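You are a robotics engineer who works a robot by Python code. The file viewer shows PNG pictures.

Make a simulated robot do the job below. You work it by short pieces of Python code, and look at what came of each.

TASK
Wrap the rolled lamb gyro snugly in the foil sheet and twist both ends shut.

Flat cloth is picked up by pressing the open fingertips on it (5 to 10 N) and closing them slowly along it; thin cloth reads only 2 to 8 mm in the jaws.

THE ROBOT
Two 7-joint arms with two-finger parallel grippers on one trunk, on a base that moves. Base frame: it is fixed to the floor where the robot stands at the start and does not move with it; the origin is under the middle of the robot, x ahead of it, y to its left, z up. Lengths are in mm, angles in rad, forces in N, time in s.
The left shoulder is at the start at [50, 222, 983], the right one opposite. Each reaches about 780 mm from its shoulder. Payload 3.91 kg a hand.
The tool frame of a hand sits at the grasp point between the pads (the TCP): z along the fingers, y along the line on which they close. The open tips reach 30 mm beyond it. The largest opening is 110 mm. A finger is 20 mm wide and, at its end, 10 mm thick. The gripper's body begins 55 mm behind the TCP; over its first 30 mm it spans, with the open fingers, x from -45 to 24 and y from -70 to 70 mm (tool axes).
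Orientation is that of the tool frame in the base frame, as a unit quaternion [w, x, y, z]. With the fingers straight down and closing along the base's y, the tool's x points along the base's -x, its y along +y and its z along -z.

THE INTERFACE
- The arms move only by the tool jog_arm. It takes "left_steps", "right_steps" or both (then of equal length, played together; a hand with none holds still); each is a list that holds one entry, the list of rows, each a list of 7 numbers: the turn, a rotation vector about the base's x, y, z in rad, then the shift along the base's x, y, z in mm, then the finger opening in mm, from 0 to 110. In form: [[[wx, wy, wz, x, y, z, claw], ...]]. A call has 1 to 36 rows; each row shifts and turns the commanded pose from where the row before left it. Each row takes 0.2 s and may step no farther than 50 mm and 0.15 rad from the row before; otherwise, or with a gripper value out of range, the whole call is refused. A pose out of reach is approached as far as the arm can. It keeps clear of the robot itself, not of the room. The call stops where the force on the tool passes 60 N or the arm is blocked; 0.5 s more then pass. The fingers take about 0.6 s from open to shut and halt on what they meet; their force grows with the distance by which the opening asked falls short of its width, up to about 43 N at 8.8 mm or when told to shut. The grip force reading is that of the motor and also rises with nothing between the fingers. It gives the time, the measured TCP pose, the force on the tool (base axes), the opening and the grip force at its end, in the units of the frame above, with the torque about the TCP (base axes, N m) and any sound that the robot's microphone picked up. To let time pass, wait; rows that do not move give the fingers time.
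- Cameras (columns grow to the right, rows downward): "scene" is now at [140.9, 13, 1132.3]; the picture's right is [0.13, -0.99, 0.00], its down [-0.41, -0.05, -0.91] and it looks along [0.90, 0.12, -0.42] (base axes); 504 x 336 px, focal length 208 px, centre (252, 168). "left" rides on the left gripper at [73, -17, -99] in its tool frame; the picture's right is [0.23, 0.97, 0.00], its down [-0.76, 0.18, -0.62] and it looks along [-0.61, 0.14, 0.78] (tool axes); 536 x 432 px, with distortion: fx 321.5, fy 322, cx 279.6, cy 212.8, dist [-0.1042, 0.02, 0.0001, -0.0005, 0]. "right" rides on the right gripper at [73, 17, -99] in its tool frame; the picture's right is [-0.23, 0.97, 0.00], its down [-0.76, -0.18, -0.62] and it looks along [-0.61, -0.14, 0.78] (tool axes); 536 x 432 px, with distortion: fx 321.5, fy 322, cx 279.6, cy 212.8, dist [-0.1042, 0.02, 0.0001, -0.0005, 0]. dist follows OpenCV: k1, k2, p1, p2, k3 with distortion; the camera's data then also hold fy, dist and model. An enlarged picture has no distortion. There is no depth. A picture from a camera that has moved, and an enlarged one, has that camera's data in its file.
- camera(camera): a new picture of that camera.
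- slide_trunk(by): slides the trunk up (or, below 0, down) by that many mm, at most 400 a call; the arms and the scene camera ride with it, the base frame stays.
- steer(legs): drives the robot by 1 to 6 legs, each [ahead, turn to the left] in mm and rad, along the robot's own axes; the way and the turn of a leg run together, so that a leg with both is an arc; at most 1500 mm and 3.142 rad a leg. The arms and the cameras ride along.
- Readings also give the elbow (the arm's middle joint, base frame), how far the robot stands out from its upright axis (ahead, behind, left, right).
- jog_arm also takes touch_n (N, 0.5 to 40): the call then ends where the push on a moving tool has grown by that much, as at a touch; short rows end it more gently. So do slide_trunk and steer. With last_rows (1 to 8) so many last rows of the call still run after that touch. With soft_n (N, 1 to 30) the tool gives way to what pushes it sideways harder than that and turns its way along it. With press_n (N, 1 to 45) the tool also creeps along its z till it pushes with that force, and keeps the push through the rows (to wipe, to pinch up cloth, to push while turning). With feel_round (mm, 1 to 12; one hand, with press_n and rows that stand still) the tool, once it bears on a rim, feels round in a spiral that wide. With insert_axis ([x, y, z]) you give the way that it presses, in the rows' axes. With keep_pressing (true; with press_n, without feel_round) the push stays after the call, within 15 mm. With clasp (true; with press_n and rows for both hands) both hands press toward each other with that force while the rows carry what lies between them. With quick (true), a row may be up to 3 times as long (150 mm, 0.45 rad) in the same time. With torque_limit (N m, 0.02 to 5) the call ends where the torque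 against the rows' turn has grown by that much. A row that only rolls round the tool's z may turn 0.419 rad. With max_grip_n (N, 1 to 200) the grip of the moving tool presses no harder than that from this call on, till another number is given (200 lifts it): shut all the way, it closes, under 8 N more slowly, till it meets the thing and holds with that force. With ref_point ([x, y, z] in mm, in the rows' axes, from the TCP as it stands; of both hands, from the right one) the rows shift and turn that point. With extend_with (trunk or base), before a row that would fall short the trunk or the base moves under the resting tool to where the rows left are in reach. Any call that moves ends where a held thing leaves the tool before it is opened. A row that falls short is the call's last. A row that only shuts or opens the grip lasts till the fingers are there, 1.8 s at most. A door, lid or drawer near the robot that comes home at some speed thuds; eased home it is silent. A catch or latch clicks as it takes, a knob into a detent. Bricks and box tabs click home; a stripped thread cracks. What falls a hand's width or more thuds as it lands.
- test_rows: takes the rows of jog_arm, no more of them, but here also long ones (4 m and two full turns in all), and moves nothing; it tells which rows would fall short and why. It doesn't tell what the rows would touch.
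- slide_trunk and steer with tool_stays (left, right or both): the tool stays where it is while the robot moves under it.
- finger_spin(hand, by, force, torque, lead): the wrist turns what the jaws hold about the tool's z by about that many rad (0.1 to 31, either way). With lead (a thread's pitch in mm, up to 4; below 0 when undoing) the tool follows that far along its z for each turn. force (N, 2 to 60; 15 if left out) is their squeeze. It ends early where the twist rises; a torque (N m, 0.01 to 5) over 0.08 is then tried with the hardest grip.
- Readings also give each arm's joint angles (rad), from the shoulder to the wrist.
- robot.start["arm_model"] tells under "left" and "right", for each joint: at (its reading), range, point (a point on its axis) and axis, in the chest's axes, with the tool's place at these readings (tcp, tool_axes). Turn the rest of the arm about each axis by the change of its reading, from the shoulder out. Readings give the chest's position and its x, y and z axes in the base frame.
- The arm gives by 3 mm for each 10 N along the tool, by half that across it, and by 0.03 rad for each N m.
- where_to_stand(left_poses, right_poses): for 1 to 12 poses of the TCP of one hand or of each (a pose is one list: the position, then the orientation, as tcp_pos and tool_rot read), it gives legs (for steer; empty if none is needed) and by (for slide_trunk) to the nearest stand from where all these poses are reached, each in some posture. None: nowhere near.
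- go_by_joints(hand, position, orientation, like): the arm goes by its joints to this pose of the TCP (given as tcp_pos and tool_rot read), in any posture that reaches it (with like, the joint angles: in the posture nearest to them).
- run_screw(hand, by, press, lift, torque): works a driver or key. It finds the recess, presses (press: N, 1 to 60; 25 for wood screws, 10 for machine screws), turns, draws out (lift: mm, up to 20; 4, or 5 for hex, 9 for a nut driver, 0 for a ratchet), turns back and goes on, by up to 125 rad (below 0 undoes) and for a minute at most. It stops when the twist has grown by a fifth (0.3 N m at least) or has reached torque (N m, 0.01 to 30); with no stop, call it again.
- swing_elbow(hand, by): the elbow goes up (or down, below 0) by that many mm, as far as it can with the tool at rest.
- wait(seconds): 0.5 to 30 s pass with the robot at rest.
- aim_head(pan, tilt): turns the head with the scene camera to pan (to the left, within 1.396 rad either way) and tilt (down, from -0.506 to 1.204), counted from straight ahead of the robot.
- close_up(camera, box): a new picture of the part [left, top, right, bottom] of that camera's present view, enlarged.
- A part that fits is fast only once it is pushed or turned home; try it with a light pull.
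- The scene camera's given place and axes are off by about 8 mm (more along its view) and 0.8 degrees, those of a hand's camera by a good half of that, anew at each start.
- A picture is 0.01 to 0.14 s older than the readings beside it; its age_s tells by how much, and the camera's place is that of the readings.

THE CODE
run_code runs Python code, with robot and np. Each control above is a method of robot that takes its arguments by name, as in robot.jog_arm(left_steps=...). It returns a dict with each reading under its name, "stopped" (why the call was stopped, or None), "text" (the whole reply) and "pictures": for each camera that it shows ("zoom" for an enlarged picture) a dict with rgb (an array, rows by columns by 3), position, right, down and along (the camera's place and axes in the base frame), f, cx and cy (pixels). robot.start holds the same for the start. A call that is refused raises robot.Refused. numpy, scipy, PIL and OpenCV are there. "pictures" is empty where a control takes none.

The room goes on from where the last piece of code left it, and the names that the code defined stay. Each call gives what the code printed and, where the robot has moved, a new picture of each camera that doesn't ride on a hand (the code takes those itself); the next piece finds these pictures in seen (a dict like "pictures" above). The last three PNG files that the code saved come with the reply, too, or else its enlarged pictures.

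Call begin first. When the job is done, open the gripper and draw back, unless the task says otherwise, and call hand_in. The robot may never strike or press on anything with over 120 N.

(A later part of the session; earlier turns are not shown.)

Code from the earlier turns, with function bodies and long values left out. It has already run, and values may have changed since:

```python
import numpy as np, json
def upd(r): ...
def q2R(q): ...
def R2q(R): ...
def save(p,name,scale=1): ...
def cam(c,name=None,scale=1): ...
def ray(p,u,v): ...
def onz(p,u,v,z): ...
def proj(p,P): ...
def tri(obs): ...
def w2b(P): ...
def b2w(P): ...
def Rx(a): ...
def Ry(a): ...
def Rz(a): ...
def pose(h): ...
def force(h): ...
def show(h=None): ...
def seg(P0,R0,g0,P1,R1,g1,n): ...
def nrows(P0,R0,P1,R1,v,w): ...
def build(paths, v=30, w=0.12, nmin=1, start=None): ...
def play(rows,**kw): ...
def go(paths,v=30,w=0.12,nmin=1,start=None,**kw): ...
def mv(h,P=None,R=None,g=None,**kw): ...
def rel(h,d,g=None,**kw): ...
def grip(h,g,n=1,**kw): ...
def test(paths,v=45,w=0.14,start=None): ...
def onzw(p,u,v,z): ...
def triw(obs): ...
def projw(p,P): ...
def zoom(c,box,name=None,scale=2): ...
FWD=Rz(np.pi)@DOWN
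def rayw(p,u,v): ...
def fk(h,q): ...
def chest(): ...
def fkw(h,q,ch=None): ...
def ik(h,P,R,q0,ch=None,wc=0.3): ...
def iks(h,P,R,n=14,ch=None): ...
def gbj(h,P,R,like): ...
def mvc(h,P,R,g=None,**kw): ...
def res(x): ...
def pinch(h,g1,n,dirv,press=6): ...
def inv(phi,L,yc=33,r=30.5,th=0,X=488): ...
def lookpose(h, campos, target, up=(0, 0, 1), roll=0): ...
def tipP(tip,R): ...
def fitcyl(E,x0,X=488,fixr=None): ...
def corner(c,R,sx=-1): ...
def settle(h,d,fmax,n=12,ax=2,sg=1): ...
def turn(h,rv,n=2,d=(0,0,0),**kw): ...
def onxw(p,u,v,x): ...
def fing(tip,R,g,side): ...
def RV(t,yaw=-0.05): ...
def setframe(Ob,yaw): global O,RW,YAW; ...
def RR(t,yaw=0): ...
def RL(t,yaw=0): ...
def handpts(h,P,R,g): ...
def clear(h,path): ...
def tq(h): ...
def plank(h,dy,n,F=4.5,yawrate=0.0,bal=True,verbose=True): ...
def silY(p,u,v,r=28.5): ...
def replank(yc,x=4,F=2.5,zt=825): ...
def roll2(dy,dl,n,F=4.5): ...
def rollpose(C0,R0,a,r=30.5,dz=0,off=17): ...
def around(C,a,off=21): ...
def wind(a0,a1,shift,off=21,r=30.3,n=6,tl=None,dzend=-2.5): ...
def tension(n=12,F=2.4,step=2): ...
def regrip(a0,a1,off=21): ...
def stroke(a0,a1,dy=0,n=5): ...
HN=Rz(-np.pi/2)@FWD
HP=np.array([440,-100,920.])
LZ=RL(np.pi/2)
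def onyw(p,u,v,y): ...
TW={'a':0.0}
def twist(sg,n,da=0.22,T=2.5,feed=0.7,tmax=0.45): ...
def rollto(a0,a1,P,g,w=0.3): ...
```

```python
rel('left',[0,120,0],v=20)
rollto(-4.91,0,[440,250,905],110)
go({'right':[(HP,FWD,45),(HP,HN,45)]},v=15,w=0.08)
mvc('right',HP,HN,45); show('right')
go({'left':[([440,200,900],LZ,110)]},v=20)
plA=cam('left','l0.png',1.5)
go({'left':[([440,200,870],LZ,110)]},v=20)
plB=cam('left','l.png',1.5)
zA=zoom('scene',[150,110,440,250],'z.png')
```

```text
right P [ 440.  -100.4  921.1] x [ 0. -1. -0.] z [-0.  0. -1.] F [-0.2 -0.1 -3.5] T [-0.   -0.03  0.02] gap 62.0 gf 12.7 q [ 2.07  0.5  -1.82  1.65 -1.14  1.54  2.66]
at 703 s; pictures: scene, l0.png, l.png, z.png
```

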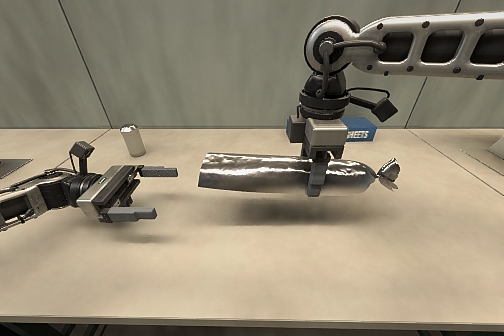

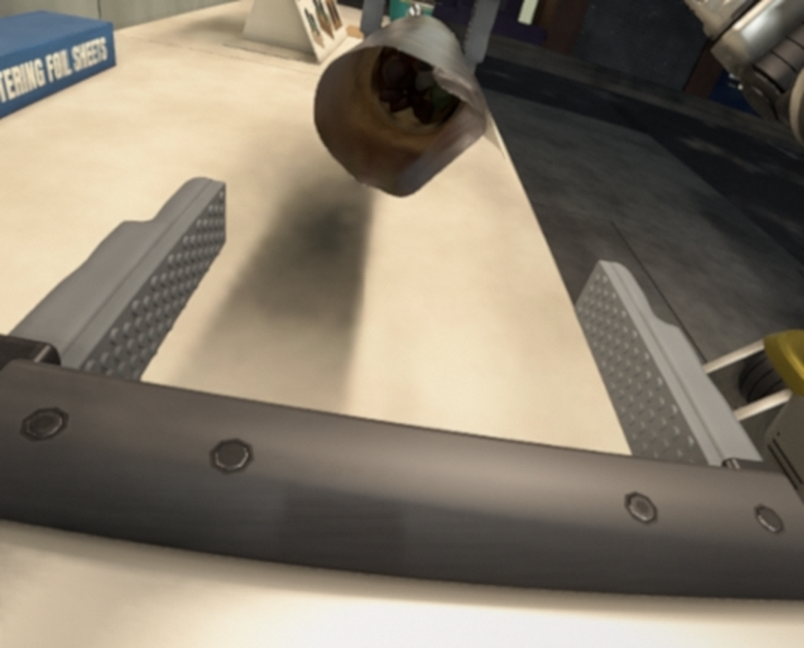

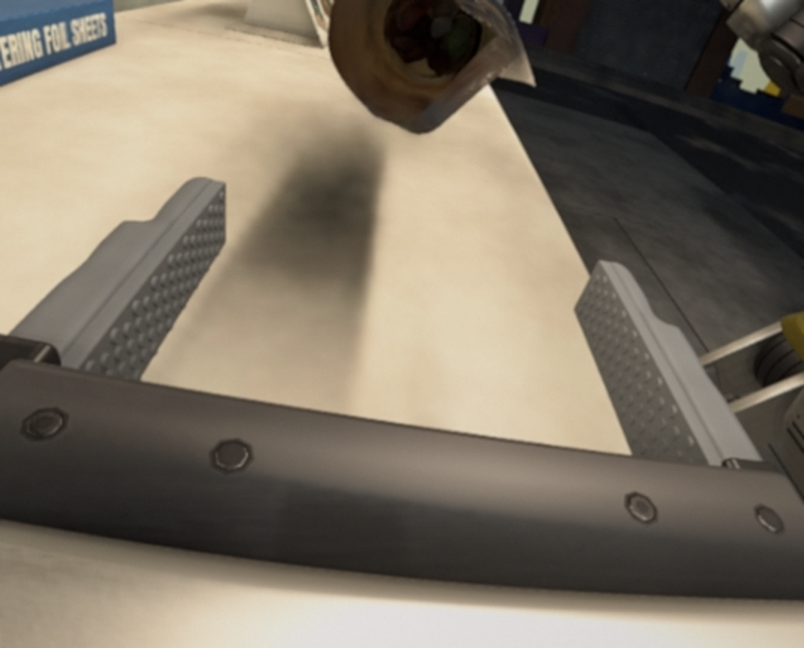

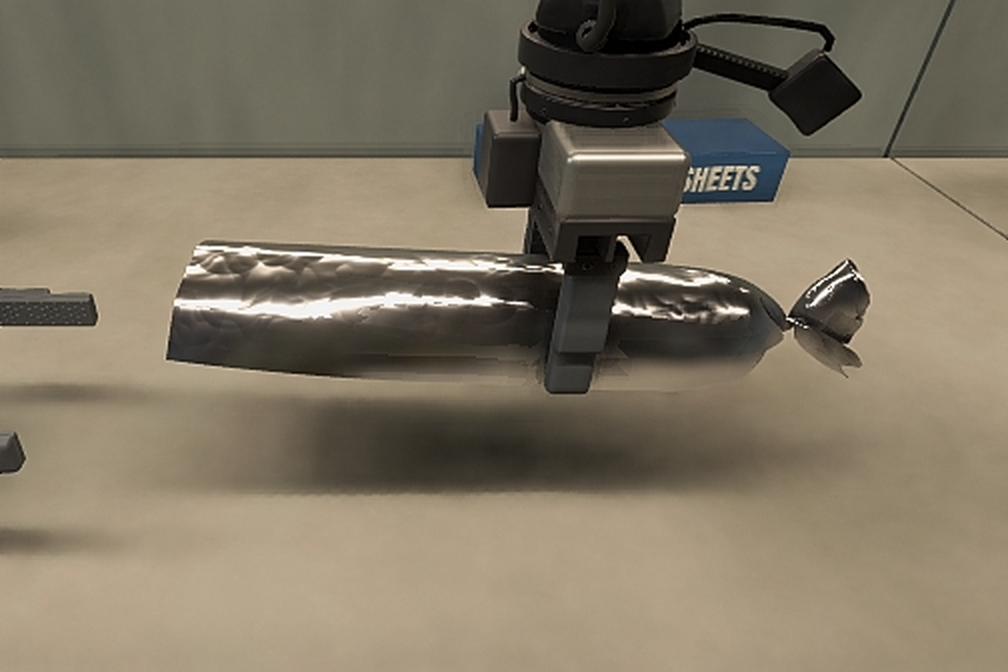

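```python
print('bottom',triw([(plA,400/1.5,196/1.5),(plB,420/1.5,133/1.5)]))
print('flap',triw([(plA,506/1.5,157/1.5),(plB,535/1.5,87/1.5)]))
print('filling',triw([(plA,421/1.5,118/1.5),(plB,437/1.5,70/1.5)]))
for y in (80,90): print([onyw(plA,u/1.5,v/1.5,y).round(0) for u,v in [(400,196),(314,110),(385,45),(485,120)]])
print('scene',onxw(zA,167/2,359/2,400),onxw(zA,200/2,241/2,455),onxw(zA,570/2,393/2,403))
```

```text
bottom (array([442.23,  88.07, 880.97]), array([0.5, 0.5]))
flap (array([401.98,  95.42, 912.43]), array([0.5, 0.5]))
filling (array([433.19, -19.3 , 889.42]), array([0.6, 0.6]))
[array([442.,  80., 877.]), array([487.,  80., 909.]), array([462.,  80., 942.]), array([413.,  80., 922.])]
[array([443.,  90., 882.]), array([486.,  90., 912.]), array([462.,  90., 943.]), array([415.,  90., 924.])]
scene [400.    89.45 901.54] [455.    79.81 933.54] [ 403.   -104.72  877.56]
at 703 s; pictures: none, as the robot has not moved
```

```python
go({'left':[([444,170,911],LZ,110)]},v=20)
rollto(0,-np.pi,[444,170,911],110)
Ra=LZ@Rz(-np.pi)
mvc('left',[444,88,911],Ra,110,v=8); show('left')
pl=cam('left','l0.png',1.5)
go({'left':[([443,87,910],Ra,40)]},nmin=8)
go({'left':[([441,84,909],Ra,8)]},nmin=8)
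r=play({'left':[[0,0,0,0,0,0,0.0]]*5}); show()
pl=cam('left','l.png',1.5)
z=zoom('scene',[150,110,360,250],'z.png')
```

```text
left P [444.2  89.1 910.4] x [ 0.  0. -1.] z [-0. -1. -0.] F [ 0.3 -0.   0.2] T [-0.01 -0.02 -0.02] gap 110.2 gf 0.0 q [ 1.68  0.96 -1.97  1.75  0.3   0.84  1.14]
left P [439.2  83.3 910.1] x [-0.  0. -1.] z [ 0. -1. -0.] F [ 0.4 -0.6 -0.6] T [0.   0.01 0.01] gap 1.7 gf 22.6 q [ 1.72  0.95 -2.01  1.78  0.34  0.82  1.12]
right P [ 439.6 -100.7  921.1] x [ 0. -1.  0.] z [ 0. -0. -1.] F [-0.1  0.4 -3.9] T [ 0.03 -0.   -0.02] gap 62.1 gf 13.6 q [ 2.09  0.5  -1.83  1.65 -1.13  1.54  2.66]
at 729 s; pictures: scene, l0.png, l.png, z.png
```

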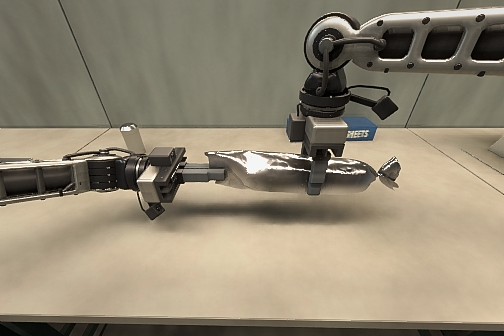

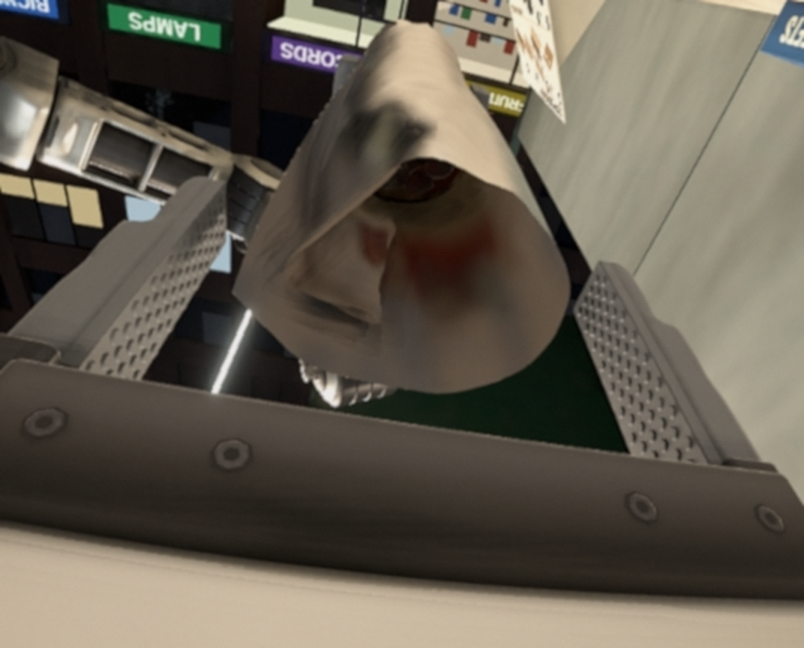

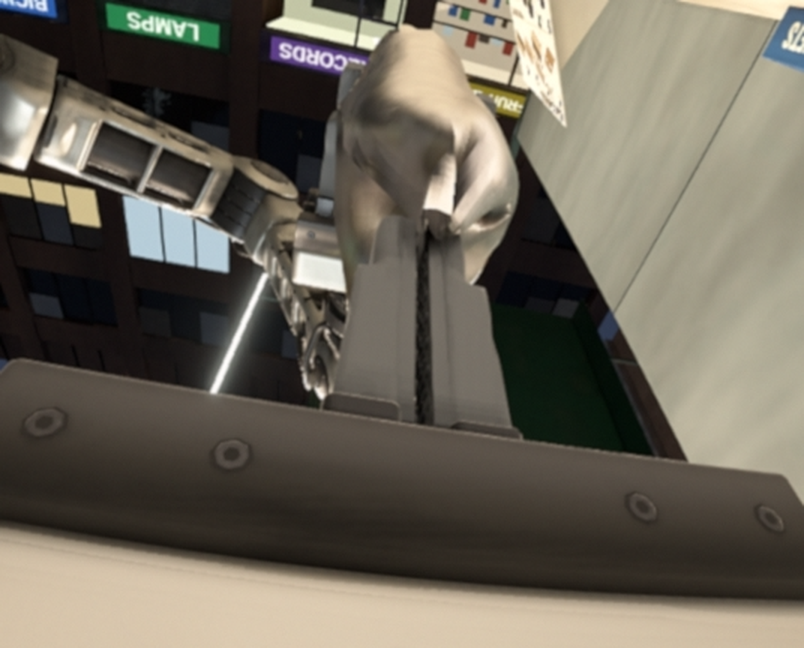

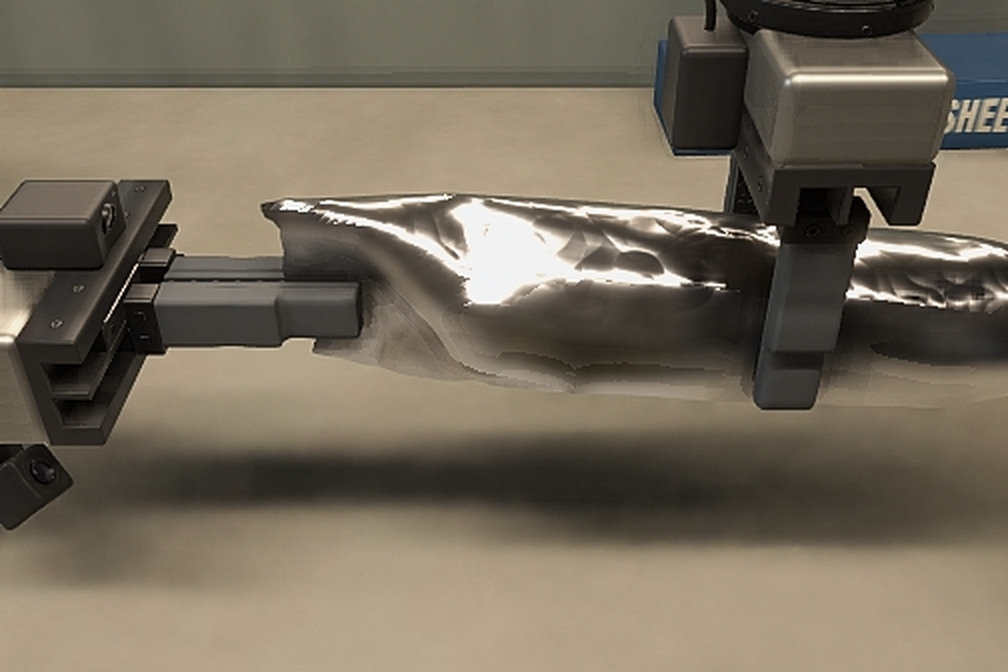

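```python
TW['a']=0.0
twist(-1,11,T=2.6,feed=0.9)
z=zoom('scene',[150,110,360,250],'z0.png')
twist(-1,9,T=2.6,feed=0.9)
pl=cam('left','l.png',1.5)
z=zoom('scene',[190,135,310,215],'z.png')
```

```text
0.22 [440.7  82.7 908.4] FL [-0.  -1.   0.3] TL [0.   0.   0.02] FR [-0.3 -0.1 -2.2] TR [ 0.02 -0.01 -0.01] 1.7 0.927 []
0.44 [441.   82.5 908.5] FL [ 0.9 -0.2  0.2] TL [0.01 0.05 0.02] FR [-0.2 -0.5 -2.8] TR [ 0.03 -0.02  0.  ] 1.7 0.749 []
0.66 [441.1  83.  908.5] FL [-0.4 -0.7  0.4] TL [-0.03  0.02  0.01] FR [-0.1  1.1 -3. ] TR [ 0.02 -0.03 -0.06] 1.7 0.569 []
0.88 [440.5  82.6 908.2] FL [ 0.  -0.6  0.4] TL [-0.01  0.04  0.  ] FR [ 0.8  1.6 -4.1] TR [ 0.01  0.01 -0.01] 1.7 0.363 []
1.1 [440.5  82.2 908.9] FL [0.2 0.6 0.2] TL [-0.02  0.02 -0.01] FR [ 0.6  1.2 -2.7] TR [-0.   -0.02 -0.04] 1.7 0.182 []
1.32 [440.9  82.6 908.8] FL [-0.9 -1.2  0.1] TL [-0.04  0.07  0.01] FR [ 0.3  2.1 -3. ] TR [ 0.04 -0.04 -0.05] 1.7 0.005 []
1.54 [441.   82.4 908.6] FL [-0.4 -3.4  0.3] TL [ 0.02  0.02 -0.01] FR [ 0.1  1.9 -2.5] TR [ 0.05 -0.03 -0.11] 1.7 -0.182 []
1.76 [441.2  81.7 909.6] FL [-0.9 -2.3 -0.7] TL [0.02 0.05 0.  ] FR [ 1.1  1.8 -2.9] TR [ 0.06 -0.01  0.  ] 1.7 -0.379 []
1.98 [440.2  80.1 908.1] FL [-1.  -1.4  0.7] TL [-0.02  0.05  0.  ] FR [ 0.6  1.5 -3.3] TR [ 0.04 -0.04 -0.03] 1.7 -0.565 []
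2.2 [440.4  79.7 908.1] FL [-0.4 -2.7 -0.6] TL [-0.01  0.01  0.01] FR [ 0.6  2.1 -3.1] TR [ 0.04  0.02 -0.05] 2.0 -0.744 []
2.42 [440.8  78.3 907.9] FL [-0.3 -2.4 -0.5] TL [-0.01  0.02  0.01] FR [-0.2  1.4 -3.6] TR [-0.01 -0.02 -0.05] 2.0 -0.948 []
2.64 [441.   79.4 909.5] FL [-0.5 -2.4 -0.5] TL [-0.01  0.05  0.01] FR [ 0.5  2.3 -2.6] TR [ 0.02 -0.05 -0.02] 2.0 -1.122 []
2.86 [439.3  77.9 909.1] FL [-0.1 -2.3 -0.1] TL [-0.03  0.05  0.03] FR [ 0.1  1.4 -3.1] TR [-0.   -0.02 -0.05] 2.0 -1.3 []
3.08 [439.8  77.3 908.7] FL [-0.5 -2.   0.4] TL [-0.01  0.03 -0.02] FR [-0.4  2.3 -2.8] TR [ 0.01 -0.03 -0.02] 1.4 -1.485 []
3.3 [440.4  76.7 908.4] FL [-0.7 -2.7  1.4] TL [ 0.    0.03 -0.02] FR [ 0.6  2.8 -3.4] TR [ 0.05 -0.04 -0.07] 1.4 -1.682 []
3.52 [440.3  75.2 908.8] FL [-0.7 -2.  -0.1] TL [-0.02  0.04  0.  ] FR [ 0.1  2.  -2.4] TR [ 0.03 -0.02 -0.04] 1.4 -1.861 []
3.74 [440.5  74.3 909. ] FL [-0.8 -2.9  0.3] TL [ 0.01  0.05 -0.01] FR [ 0.5  3.1 -2.7] TR [ 0.   -0.06 -0.02] 1.4 -2.046 []
3.96 [441.5  72.5 909.4] FL [-0.2 -2.3  0.3] TL [-0.04  0.06 -0.04] FR [ 0.2  2.2 -2.8] TR [ 0.04 -0.02  0.  ] 1.4 -2.241 []
4.18 [439.8  72.7 909.1] FL [-0.1 -1.9  0.5] TL [0.01 0.03 0.  ] FR [ 0.4  1.7 -3.7] TR [ 0.03 -0.   -0.03] 1.4 -2.417 []
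4.4 [440.9  71.6 908.2] FL [-0.4 -2.4  0.2] TL [-0.03  0.02 -0.04] FR [ 0.8  1.3 -2.9] TR [ 0.01 -0.03 -0.06] 1.4 -2.595 []
at 751 s; pictures: scene, z0.png, l.png, z.png
```

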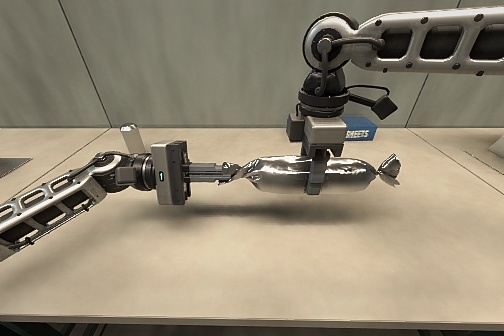

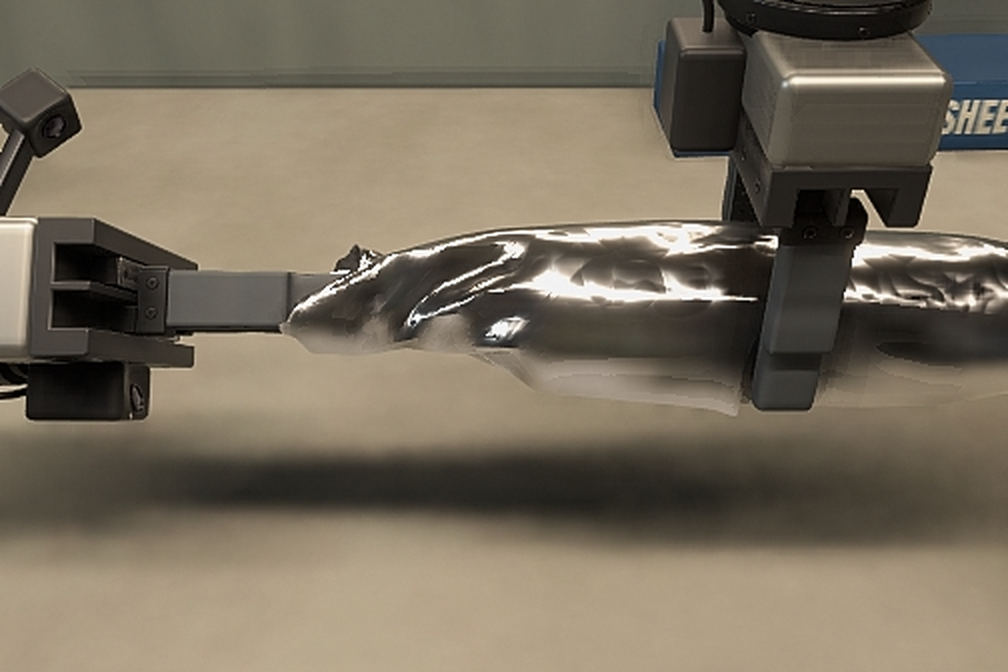

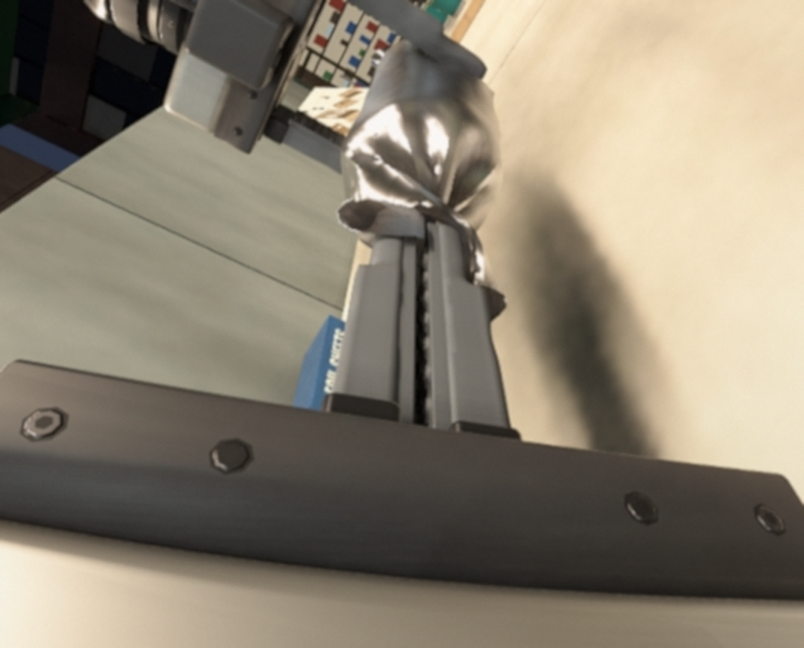

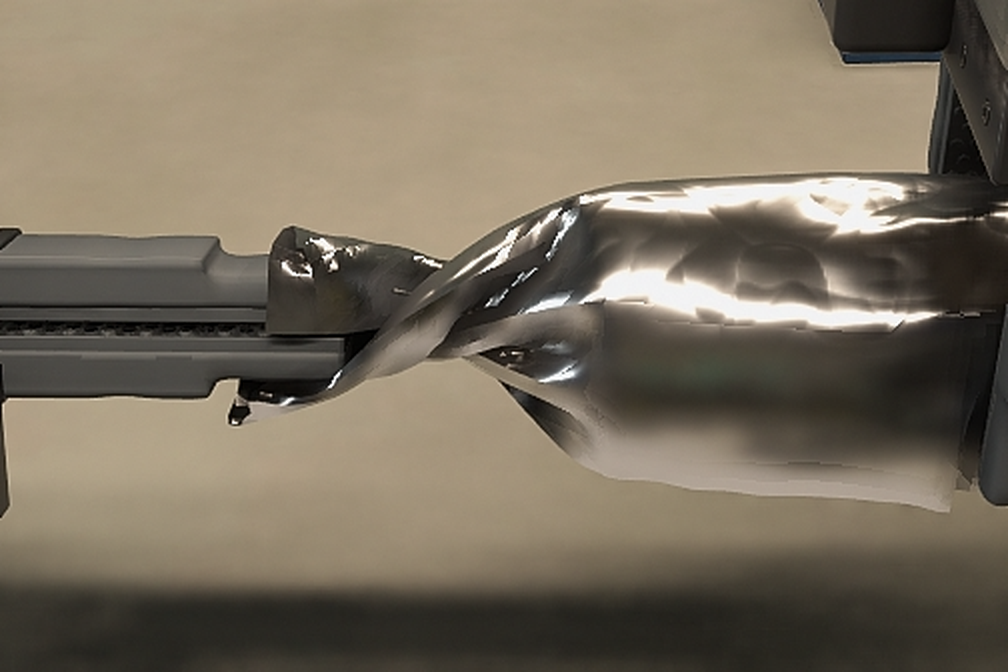

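```python
twist(-1,2,da=0.2,T=2.6,feed=0.9)
upd(robot.wait(seconds=2)); show('left')
rel('left',[0,-2,0])
grip('left',25,n=3); grip('left',100,n=4)
rel('left',[0,50,0],v=10)
plC=cam('left','l.png',1.5)
z=zoom('scene',[190,135,310,215],'z.png')
```

```text
4.6 [440.4  71.2 908.1] FL [-0.9 -2.4  1.1] TL [ 0.02  0.06 -0.02] FR [ 0.4  1.9 -2.4] TR [-0.01 -0.02 -0.05] 1.4 -2.782 []
4.8 [440.6  71.  907.9] FL [-1.1 -2.6  0.1] TL [0.   0.03 0.01] FR [ 0.4  2.6 -3.2] TR [ 0.03 -0.01 -0.06] 1.4 -2.882 []
left P [440.6  71.1 908.1] x [-1.    0.   -0.08] z [-0.   -1.   -0.01] F [-0.7 -2.2 -0.7] T [ 0.    0.04 -0.01] gap 1.4 gf 23.3 q [ 0.8   0.8  -0.77  1.78 -0.69  0.91 -2.88]
at 765 s; pictures: scene, l.png, z.png
```

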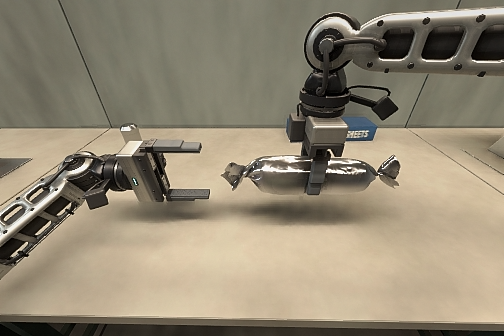

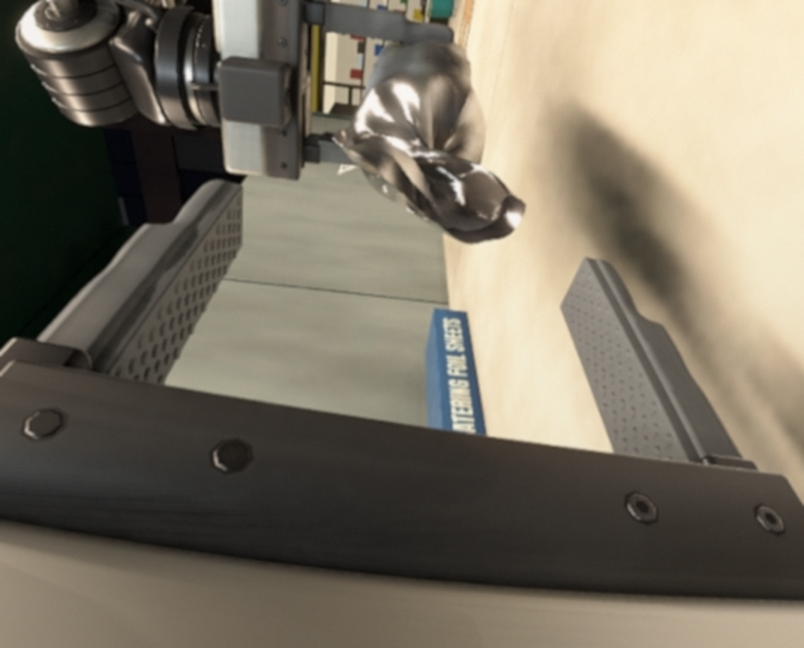

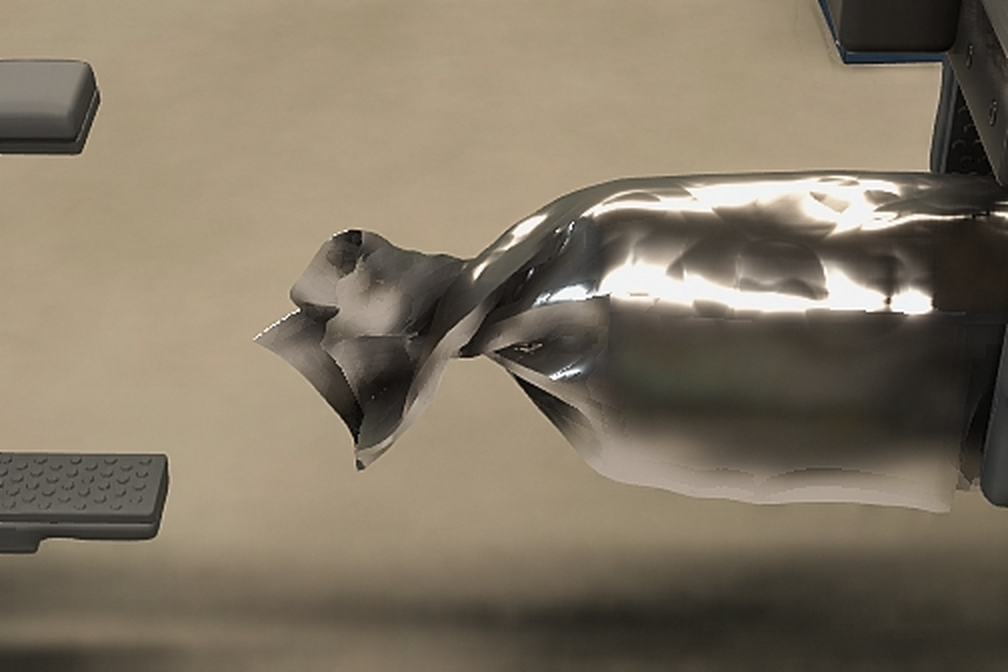

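```python
rollto(1.66,-2.77,[440,120,908],80)
show('left')
plD=cam('left','l.png',1.5)
for y in (60,70): print([onyw(plC,u/1.5,v/1.5,y).round(0) for u,v in [(335,138),(522,215),(470,240),(425,185)]])
```

```text
left P [441.6 120.  908.2] x [ 0.36  0.01 -0.93] z [ 0.01 -1.   -0.01] F [0.2 0.6 0.4] T [-0.02  0.   -0.03] gap 80.3 gf 0.1 q [ 1.33  1.06 -1.5   1.75 -0.05  0.89  1.04]
[array([420.,  60., 941.]), array([438.,  60., 873.]), array([451.,  60., 889.]), array([432.,  60., 909.])]
[array([416.,  70., 940.]), array([434.,  70., 876.]), array([446.,  70., 891.]), array([428.,  70., 910.])]
at 769 s; pictures: scene, l.png
```

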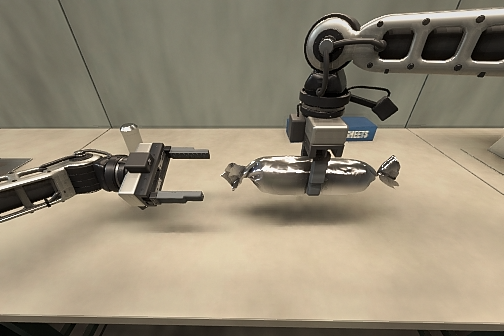

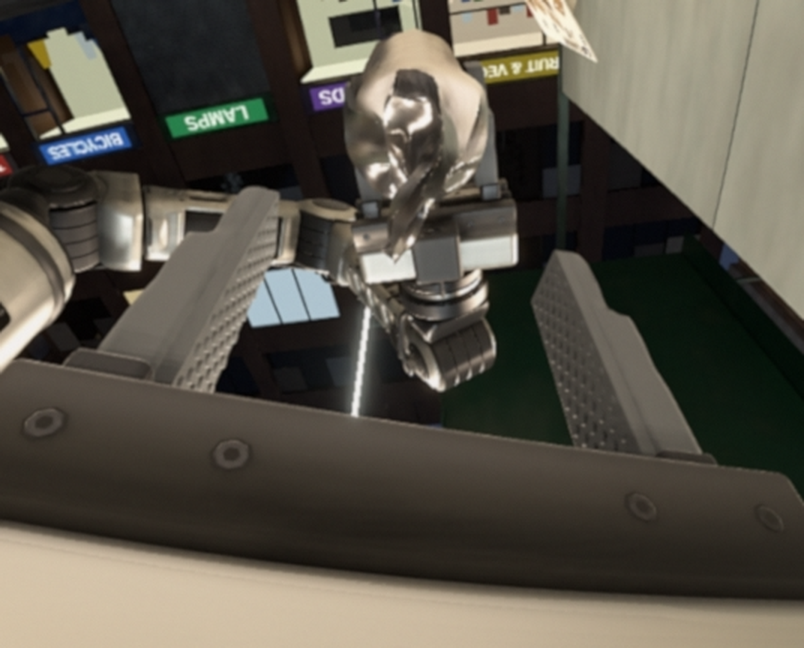

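```python
Ra=LZ@Rz(-2.77)
mvc('left',[439,66,907],Ra,70,v=6)
grip('left',10,n=6); r=play({'left':[[0,0,0,0,0,0,0.0]]*5}); show()
z=zoom('scene',[190,135,310,215],'z0.png')
TW['a']=3.5
twist(-1,11,da=0.22,T=2.4,feed=0.6)
z=zoom('scene',[215,152,281,196],'z1.png')
twist(-1,8,da=0.22,T=2.4,feed=0.6)
z=zoom('scene',[215,152,281,196],'z.png')
```

```text
left P [439.   65.5 905.5] x [ 0.36 -0.01 -0.93] z [ 0.   -1.    0.01] F [ 0.2 -0.2 -0.7] T [-0.   -0.01  0.01] gap 1.8 gf 9.0 q [ 1.31  0.95 -1.5   1.79 -0.06  0.74  1.05]
right P [ 440.  -100.5  921.6] x [-0.01 -1.    0.  ] z [ 0. -0. -1.] F [ 0.1 -1.2 -2.1] T [-0.03 -0.02 -0.02] gap 62.1 gf 13.1 q [ 2.08  0.5  -1.83  1.65 -1.13  1.54  2.66]
3.72 [438.8  65.4 906. ] FL [ 0.1 -0.6 -0.8] TL [-0.03  0.    0.02] FR [-0.9 -0.2 -2.6] TR [-0.01 -0.02  0.  ] 1.8 0.846 []
3.94 [439.2  65.9 905.7] FL [ 0.9 -0.2  0.3] TL [-0.02  0.04 -0.01] FR [ 0.   0.4 -2.4] TR [0.   0.   0.04] 1.8 0.665 []
4.16 [439.1  66.6 908.7] FL [ 0.8  0.4 -0.2] TL [-0.01 -0.01  0.01] FR [-0.3  0.3 -2.5] TR [0.   0.01 0.02] 1.8 0.483 []
4.38 [438.8  66.4 908.3] FL [-0.4  0.1  0.5] TL [0.01 0.01 0.  ] FR [ 0.5  1.9 -2.8] TR [0.02 0.01 0.02] 1.8 0.304 []
4.6 [439.1  66.8 908.6] FL [-1.  -0.3 -0.8] TL [ 0.02 -0.   -0.04] FR [ 0.   0.3 -2.5] TR [ 0.01 -0.01 -0.03] 1.8 0.126 []
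4.82 [439.3  66.9 909.2] FL [ 0.5 -0.8  0.7] TL [-0.03  0.   -0.01] FR [-0.6 -0.2 -2.6] TR [ 0.04  0.01 -0.02] 1.8 -0.052 []
5.04 [438.9  66.5 909.1] FL [-0.9 -1.  -0.5] TL [ 0.01 -0.01 -0.01] FR [ 0.2  0.3 -2.9] TR [ 0.03 -0.01  0.04] 1.8 -0.248 []
5.26 [438.1  68.  908.4] FL [ 0.5 -1.1 -0.5] TL [0.02 0.07 0.02] FR [ 0.4  0.6 -3.1] TR [ 0.02 -0.    0.01] 1.8 -0.429 []
5.48 [437.7  66.8 907.5] FL [ 0.9 -1.1  0.5] TL [-0.01  0.05 -0.01] FR [-0.2  1.2 -2.9] TR [ 0.04 -0.03  0.  ] 1.8 -0.609 []
5.7 [437.4  66.8 907.4] FL [ 0.6 -1.3 -0.3] TL [ 0.03  0.04 -0.02] FR [-0.9  2.6 -3. ] TR [ 0.02 -0.    0.02] 1.8 -0.791 []
5.92 [438.6  67.1 907.8] FL [-0.  -1.2  0.2] TL [0.03 0.02 0.  ] FR [-0.5  1.2 -2.3] TR [ 0.06 -0.01  0.  ] 1.8 -0.976 []
6.14 [438.6  67.2 908.2] FL [-0.1 -1.3  0.5] TL [ 0.02 -0.    0.01] FR [ 0.6  0.2 -2.5] TR [0.02 0.03 0.01] 1.8 -1.18 []
6.36 [438.1  67.6 907.9] FL [-0.1 -1.2 -0.1] TL [ 0.    0.03 -0.03] FR [-0.4  2.  -2. ] TR [ 0.03 -0.01  0.01] 1.8 -1.367 []
6.58 [438.3  66.2 907.2] FL [ 1.1 -1.1 -1. ] TL [-0.01  0.03  0.  ] FR [-0.   1.6 -2.6] TR [ 0.03 -0.03  0.04] 1.8 -1.541 []
6.8 [438.1  66.  906.9] FL [-0.2 -0.8 -0.1] TL [0.02 0.01 0.  ] FR [-0.3  0.  -2.6] TR [ 0.03 -0.04  0.02] 1.8 -1.735 []
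7.02 [438.6  66.  906.9] FL [ 1.  -0.2  0. ] TL [-0.05  0.03  0.03] FR [ 0.2  0.5 -2.8] TR [ 0.02 -0.01  0.  ] 1.8 -1.922 []
7.24 [438.   66.1 906.8] FL [-0.5 -1.   0.4] TL [0.03 0.01 0.04] FR [-0.1  0.5 -2.3] TR [ 0.01 -0.01  0.05] 1.8 -2.11 []
7.46 [438.3  66.4 907. ] FL [ 0.6 -0.4  0. ] TL [ 0.03 -0.01  0.03] FR [ 0.7  1.1 -3.4] TR [0.05 0.   0.01] 1.8 -2.306 []
7.68 [438.5  68.  907.6] FL [ 0.  -1.6 -0.8] TL [0.02 0.02 0.02] FR [-0.6  0.4 -3.2] TR [-0.01 -0.01  0.02] 1.8 -2.501 []
at 803 s; pictures: scene, z0.png, z1.png, z.png
```

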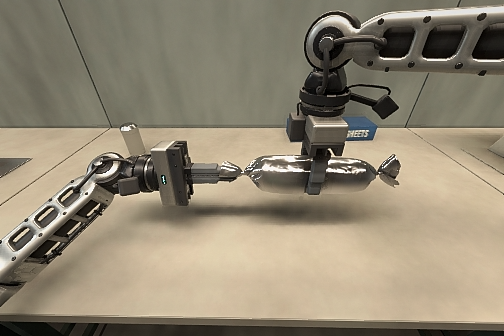

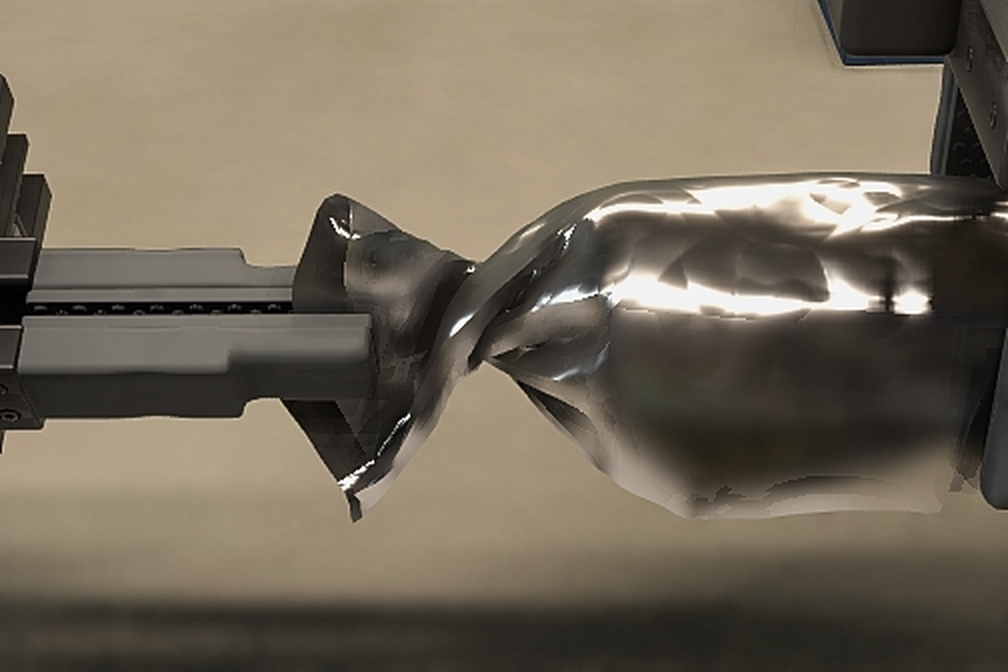

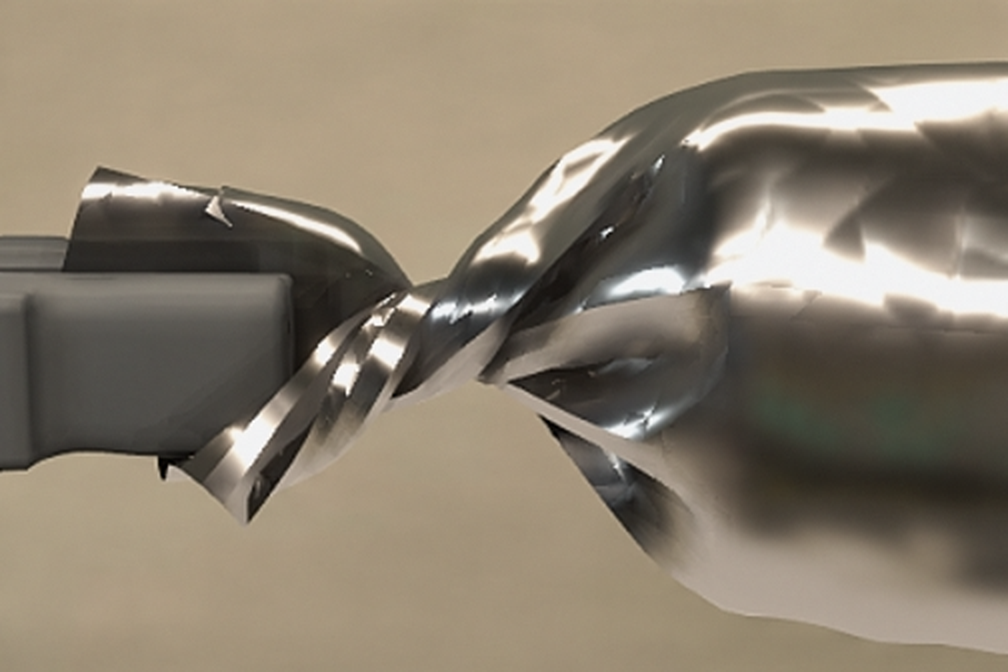

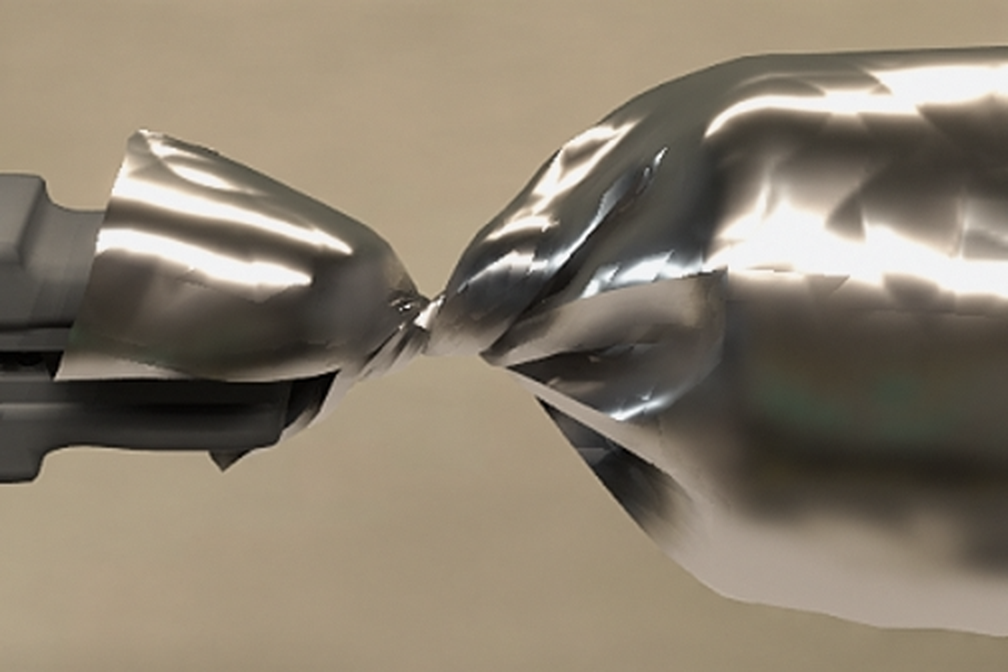

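```python
twist(-1,1,da=0.2,T=2.4,feed=0.6)
upd(robot.wait(seconds=2)); show('left')
plE0=cam('left','l0.png',1.5)
rel('left',[0,-2,0])
grip('left',25,n=3); grip('left',100,n=4)
rel('left',[0,50,0],v=10)
plE=cam('left','l.png',1.5)
z=zoom('scene',[205,130,415,230],'z.png')
```

```text
7.88 [438.8  67.4 907.6] FL [ 0.5 -1.9  0.6] TL [-0.01 -0.01  0.04] FR [-0.2  0.9 -3.1] TR [-0.02  0.01  0.06] 1.8 -2.684 []
left P [438.8  67.4 907.6] x [-1.   -0.   -0.04] z [ 0. -1. -0.] F [ 1.  -1.1 -0.4] T [0.02 0.01 0.04] gap 1.8 gf 9.7 q [ 0.66  0.67 -0.55  1.79 -0.92  1.01 -2.68]
at 810 s; pictures: scene, l0.png, l.png, z.png
```

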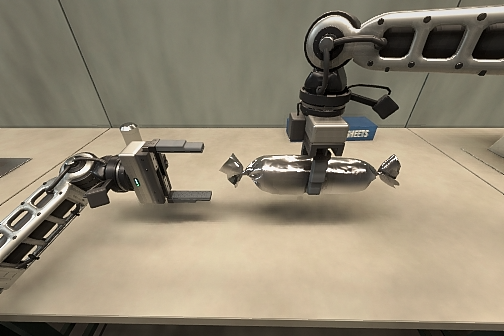

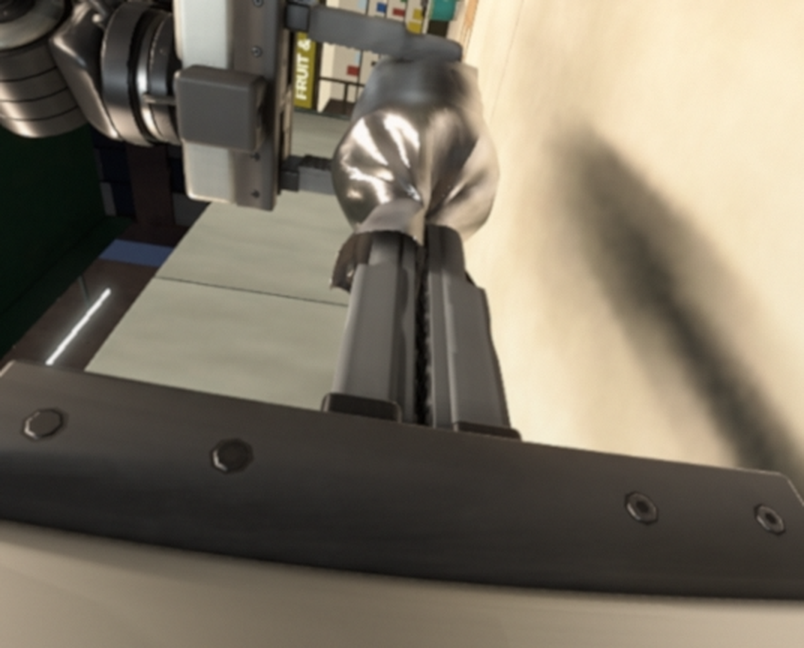

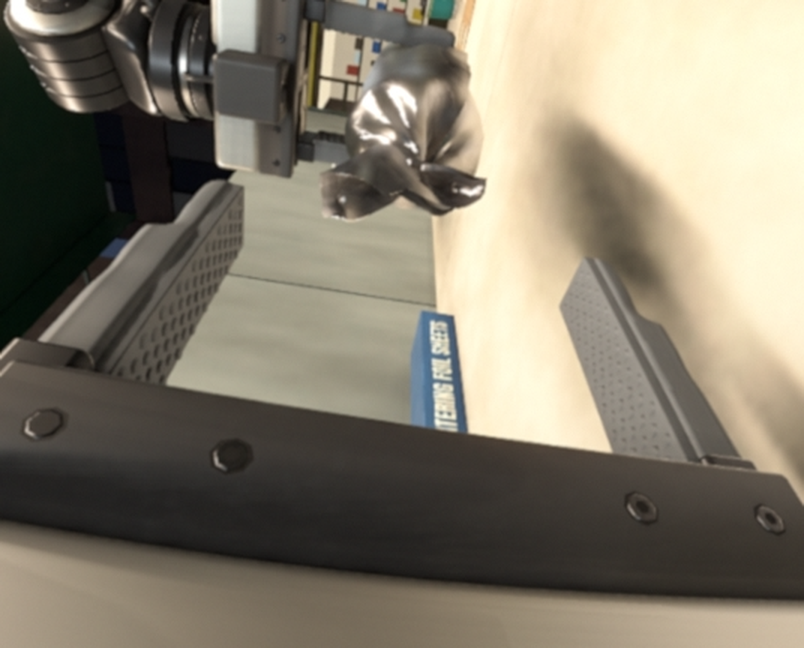

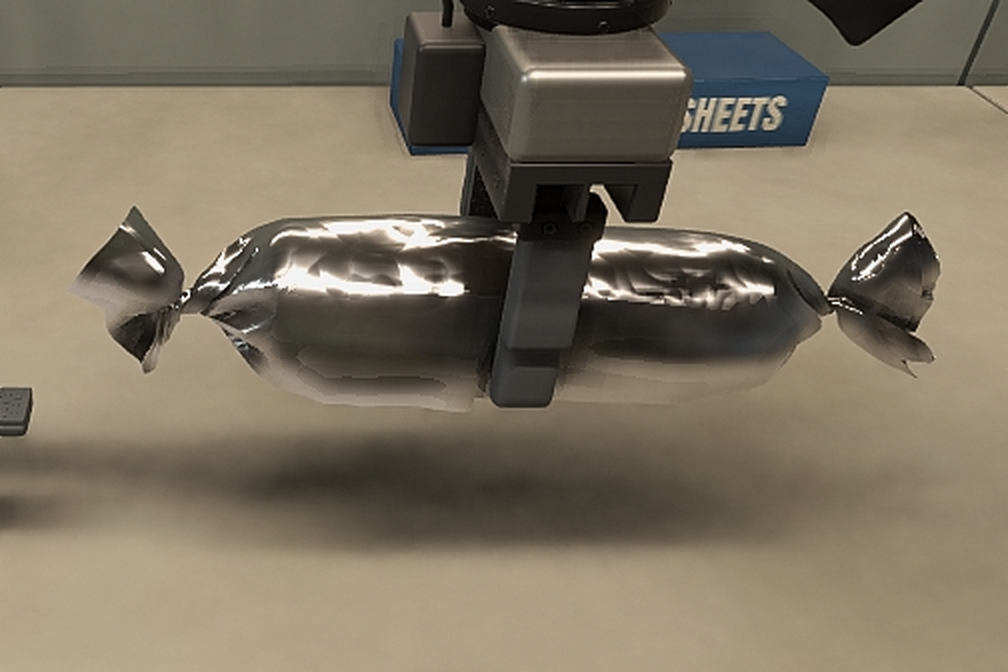

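```python
z=zoom('scene',[219,158,269,191],'z0.png')
z=zoom('scene',[352,158,402,191],'z1.png')
zl=zoom('left',[200,30,340,160],'l.png',1.6)
```

```text
at 810 s; pictures: z0.png, z1.png, l.png
```

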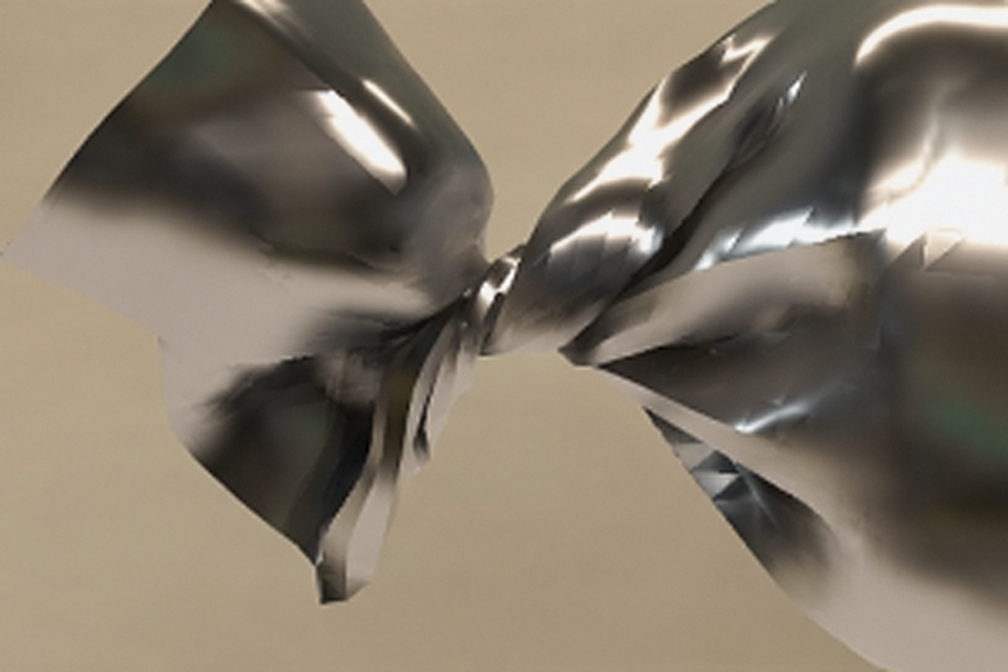

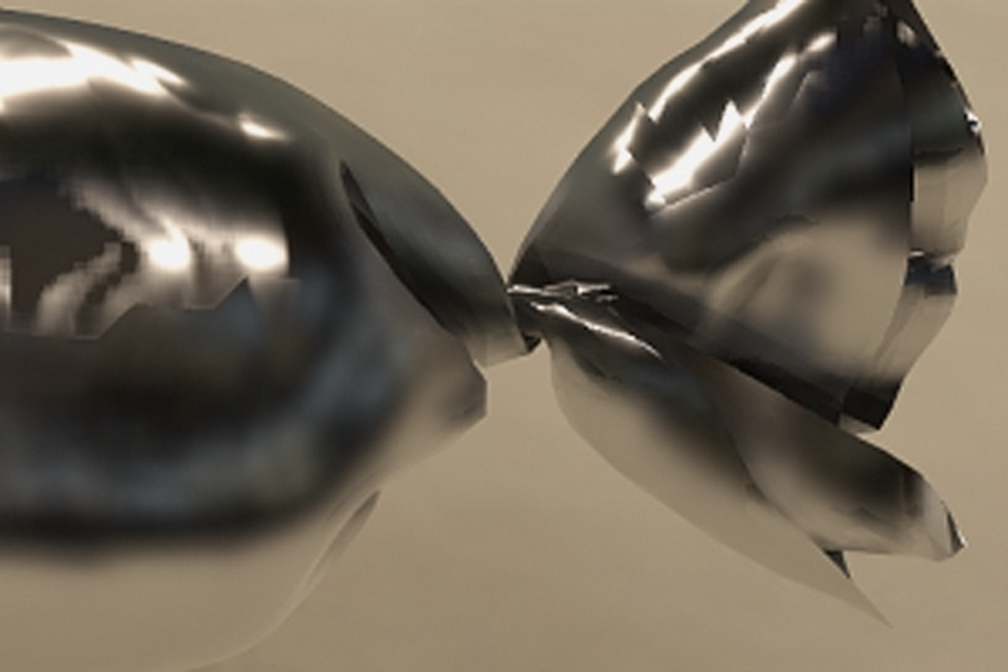

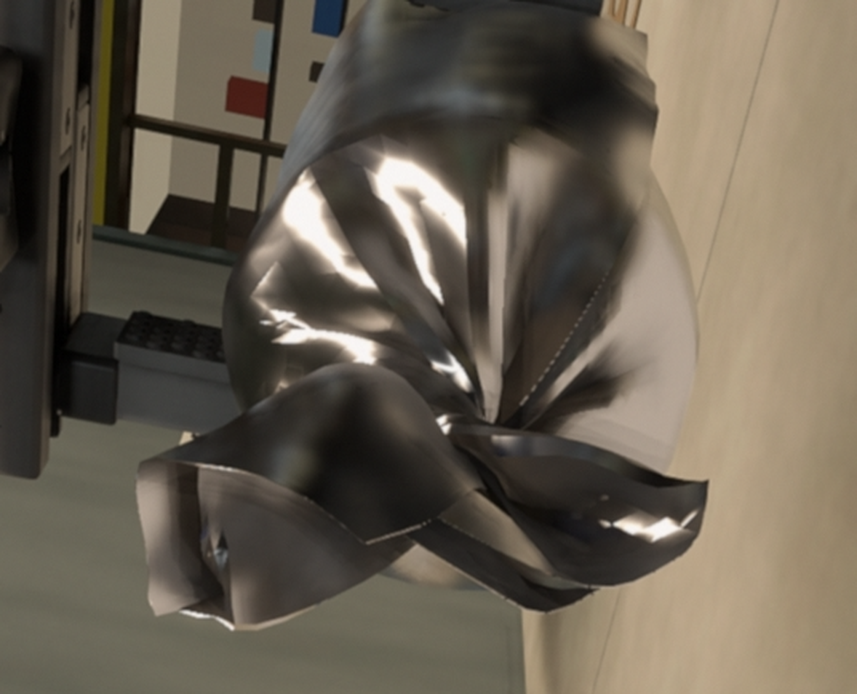

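```python
rel('left',[0,140,0],v=20)
rollto(1.61,0,[440,260,905],110)
Rd=Ry(-0.3)@HN
C=np.array([450,-60,830.])
pth={'right':[(C-15*Rd[:,2],Rd,45),(C+[0,0,-26]-15*Rd[:,2],Rd,45)]}
print(clear('right',[(C+[0,0,-39]-15*Rd[:,2],Rd,62.5)])); test(pth)
go(pth,v=8,w=0.05); show('right')
z=zoom('scene',[170,160,400,290],'z0.png')
settle('right',[0,0,-1.6],-0.2,n=12)
z=zoom('scene',[170,160,400,290],'z.png')
```

```text
[4.5]
every row is in reach
right P [445.2 -60.8 817.9] x [ 0. -1. -0.] z [ 0.29  0.   -0.96] F [ 0.6  0.8 -2.8] T [ 0.02 -0.    0.01] gap 63.3 gf 16.9 q [ 2.19  0.3  -2.22  1.89 -1.41  0.96  3.01]
[445.1 -59.2 817.5] [-0.3 -0.2 -3.1] [0.01 0.02 0.02]
[445.  -59.  815.1] [ 0.1  0.1 -2.7] [0.01 0.01 0.  ]
[446.  -59.2 813.6] [-0.1 -0.5 -2.3] [ 0.01 -0.    0.02]
[445.1 -59.8 810.8] [-0.9  0.3 -2.6] [ 0.01  0.04 -0.02]
[444.3 -59.4 810.1] [ 1.3 -0.3 -3.2] [-0.02  0.01 -0.04]
[445.7 -59.8 808.7] [ 0.6 -1.3 -3.6] [-0.01 -0.03  0.  ]
[444.8 -60.4 805.7] [ 0.2 -1.1 -3.8] [-0.   -0.01 -0.03]
[444.1 -60.  805.9] [ 0.1 -0.6 -0.2] [-0.03  0.02  0.  ]
[444.1 -59.7 805.7] [ 0.6 -0.5  3.1] [-0.03  0.01  0.  ]
at 827 s; pictures: scene, z0.png, z.png
```

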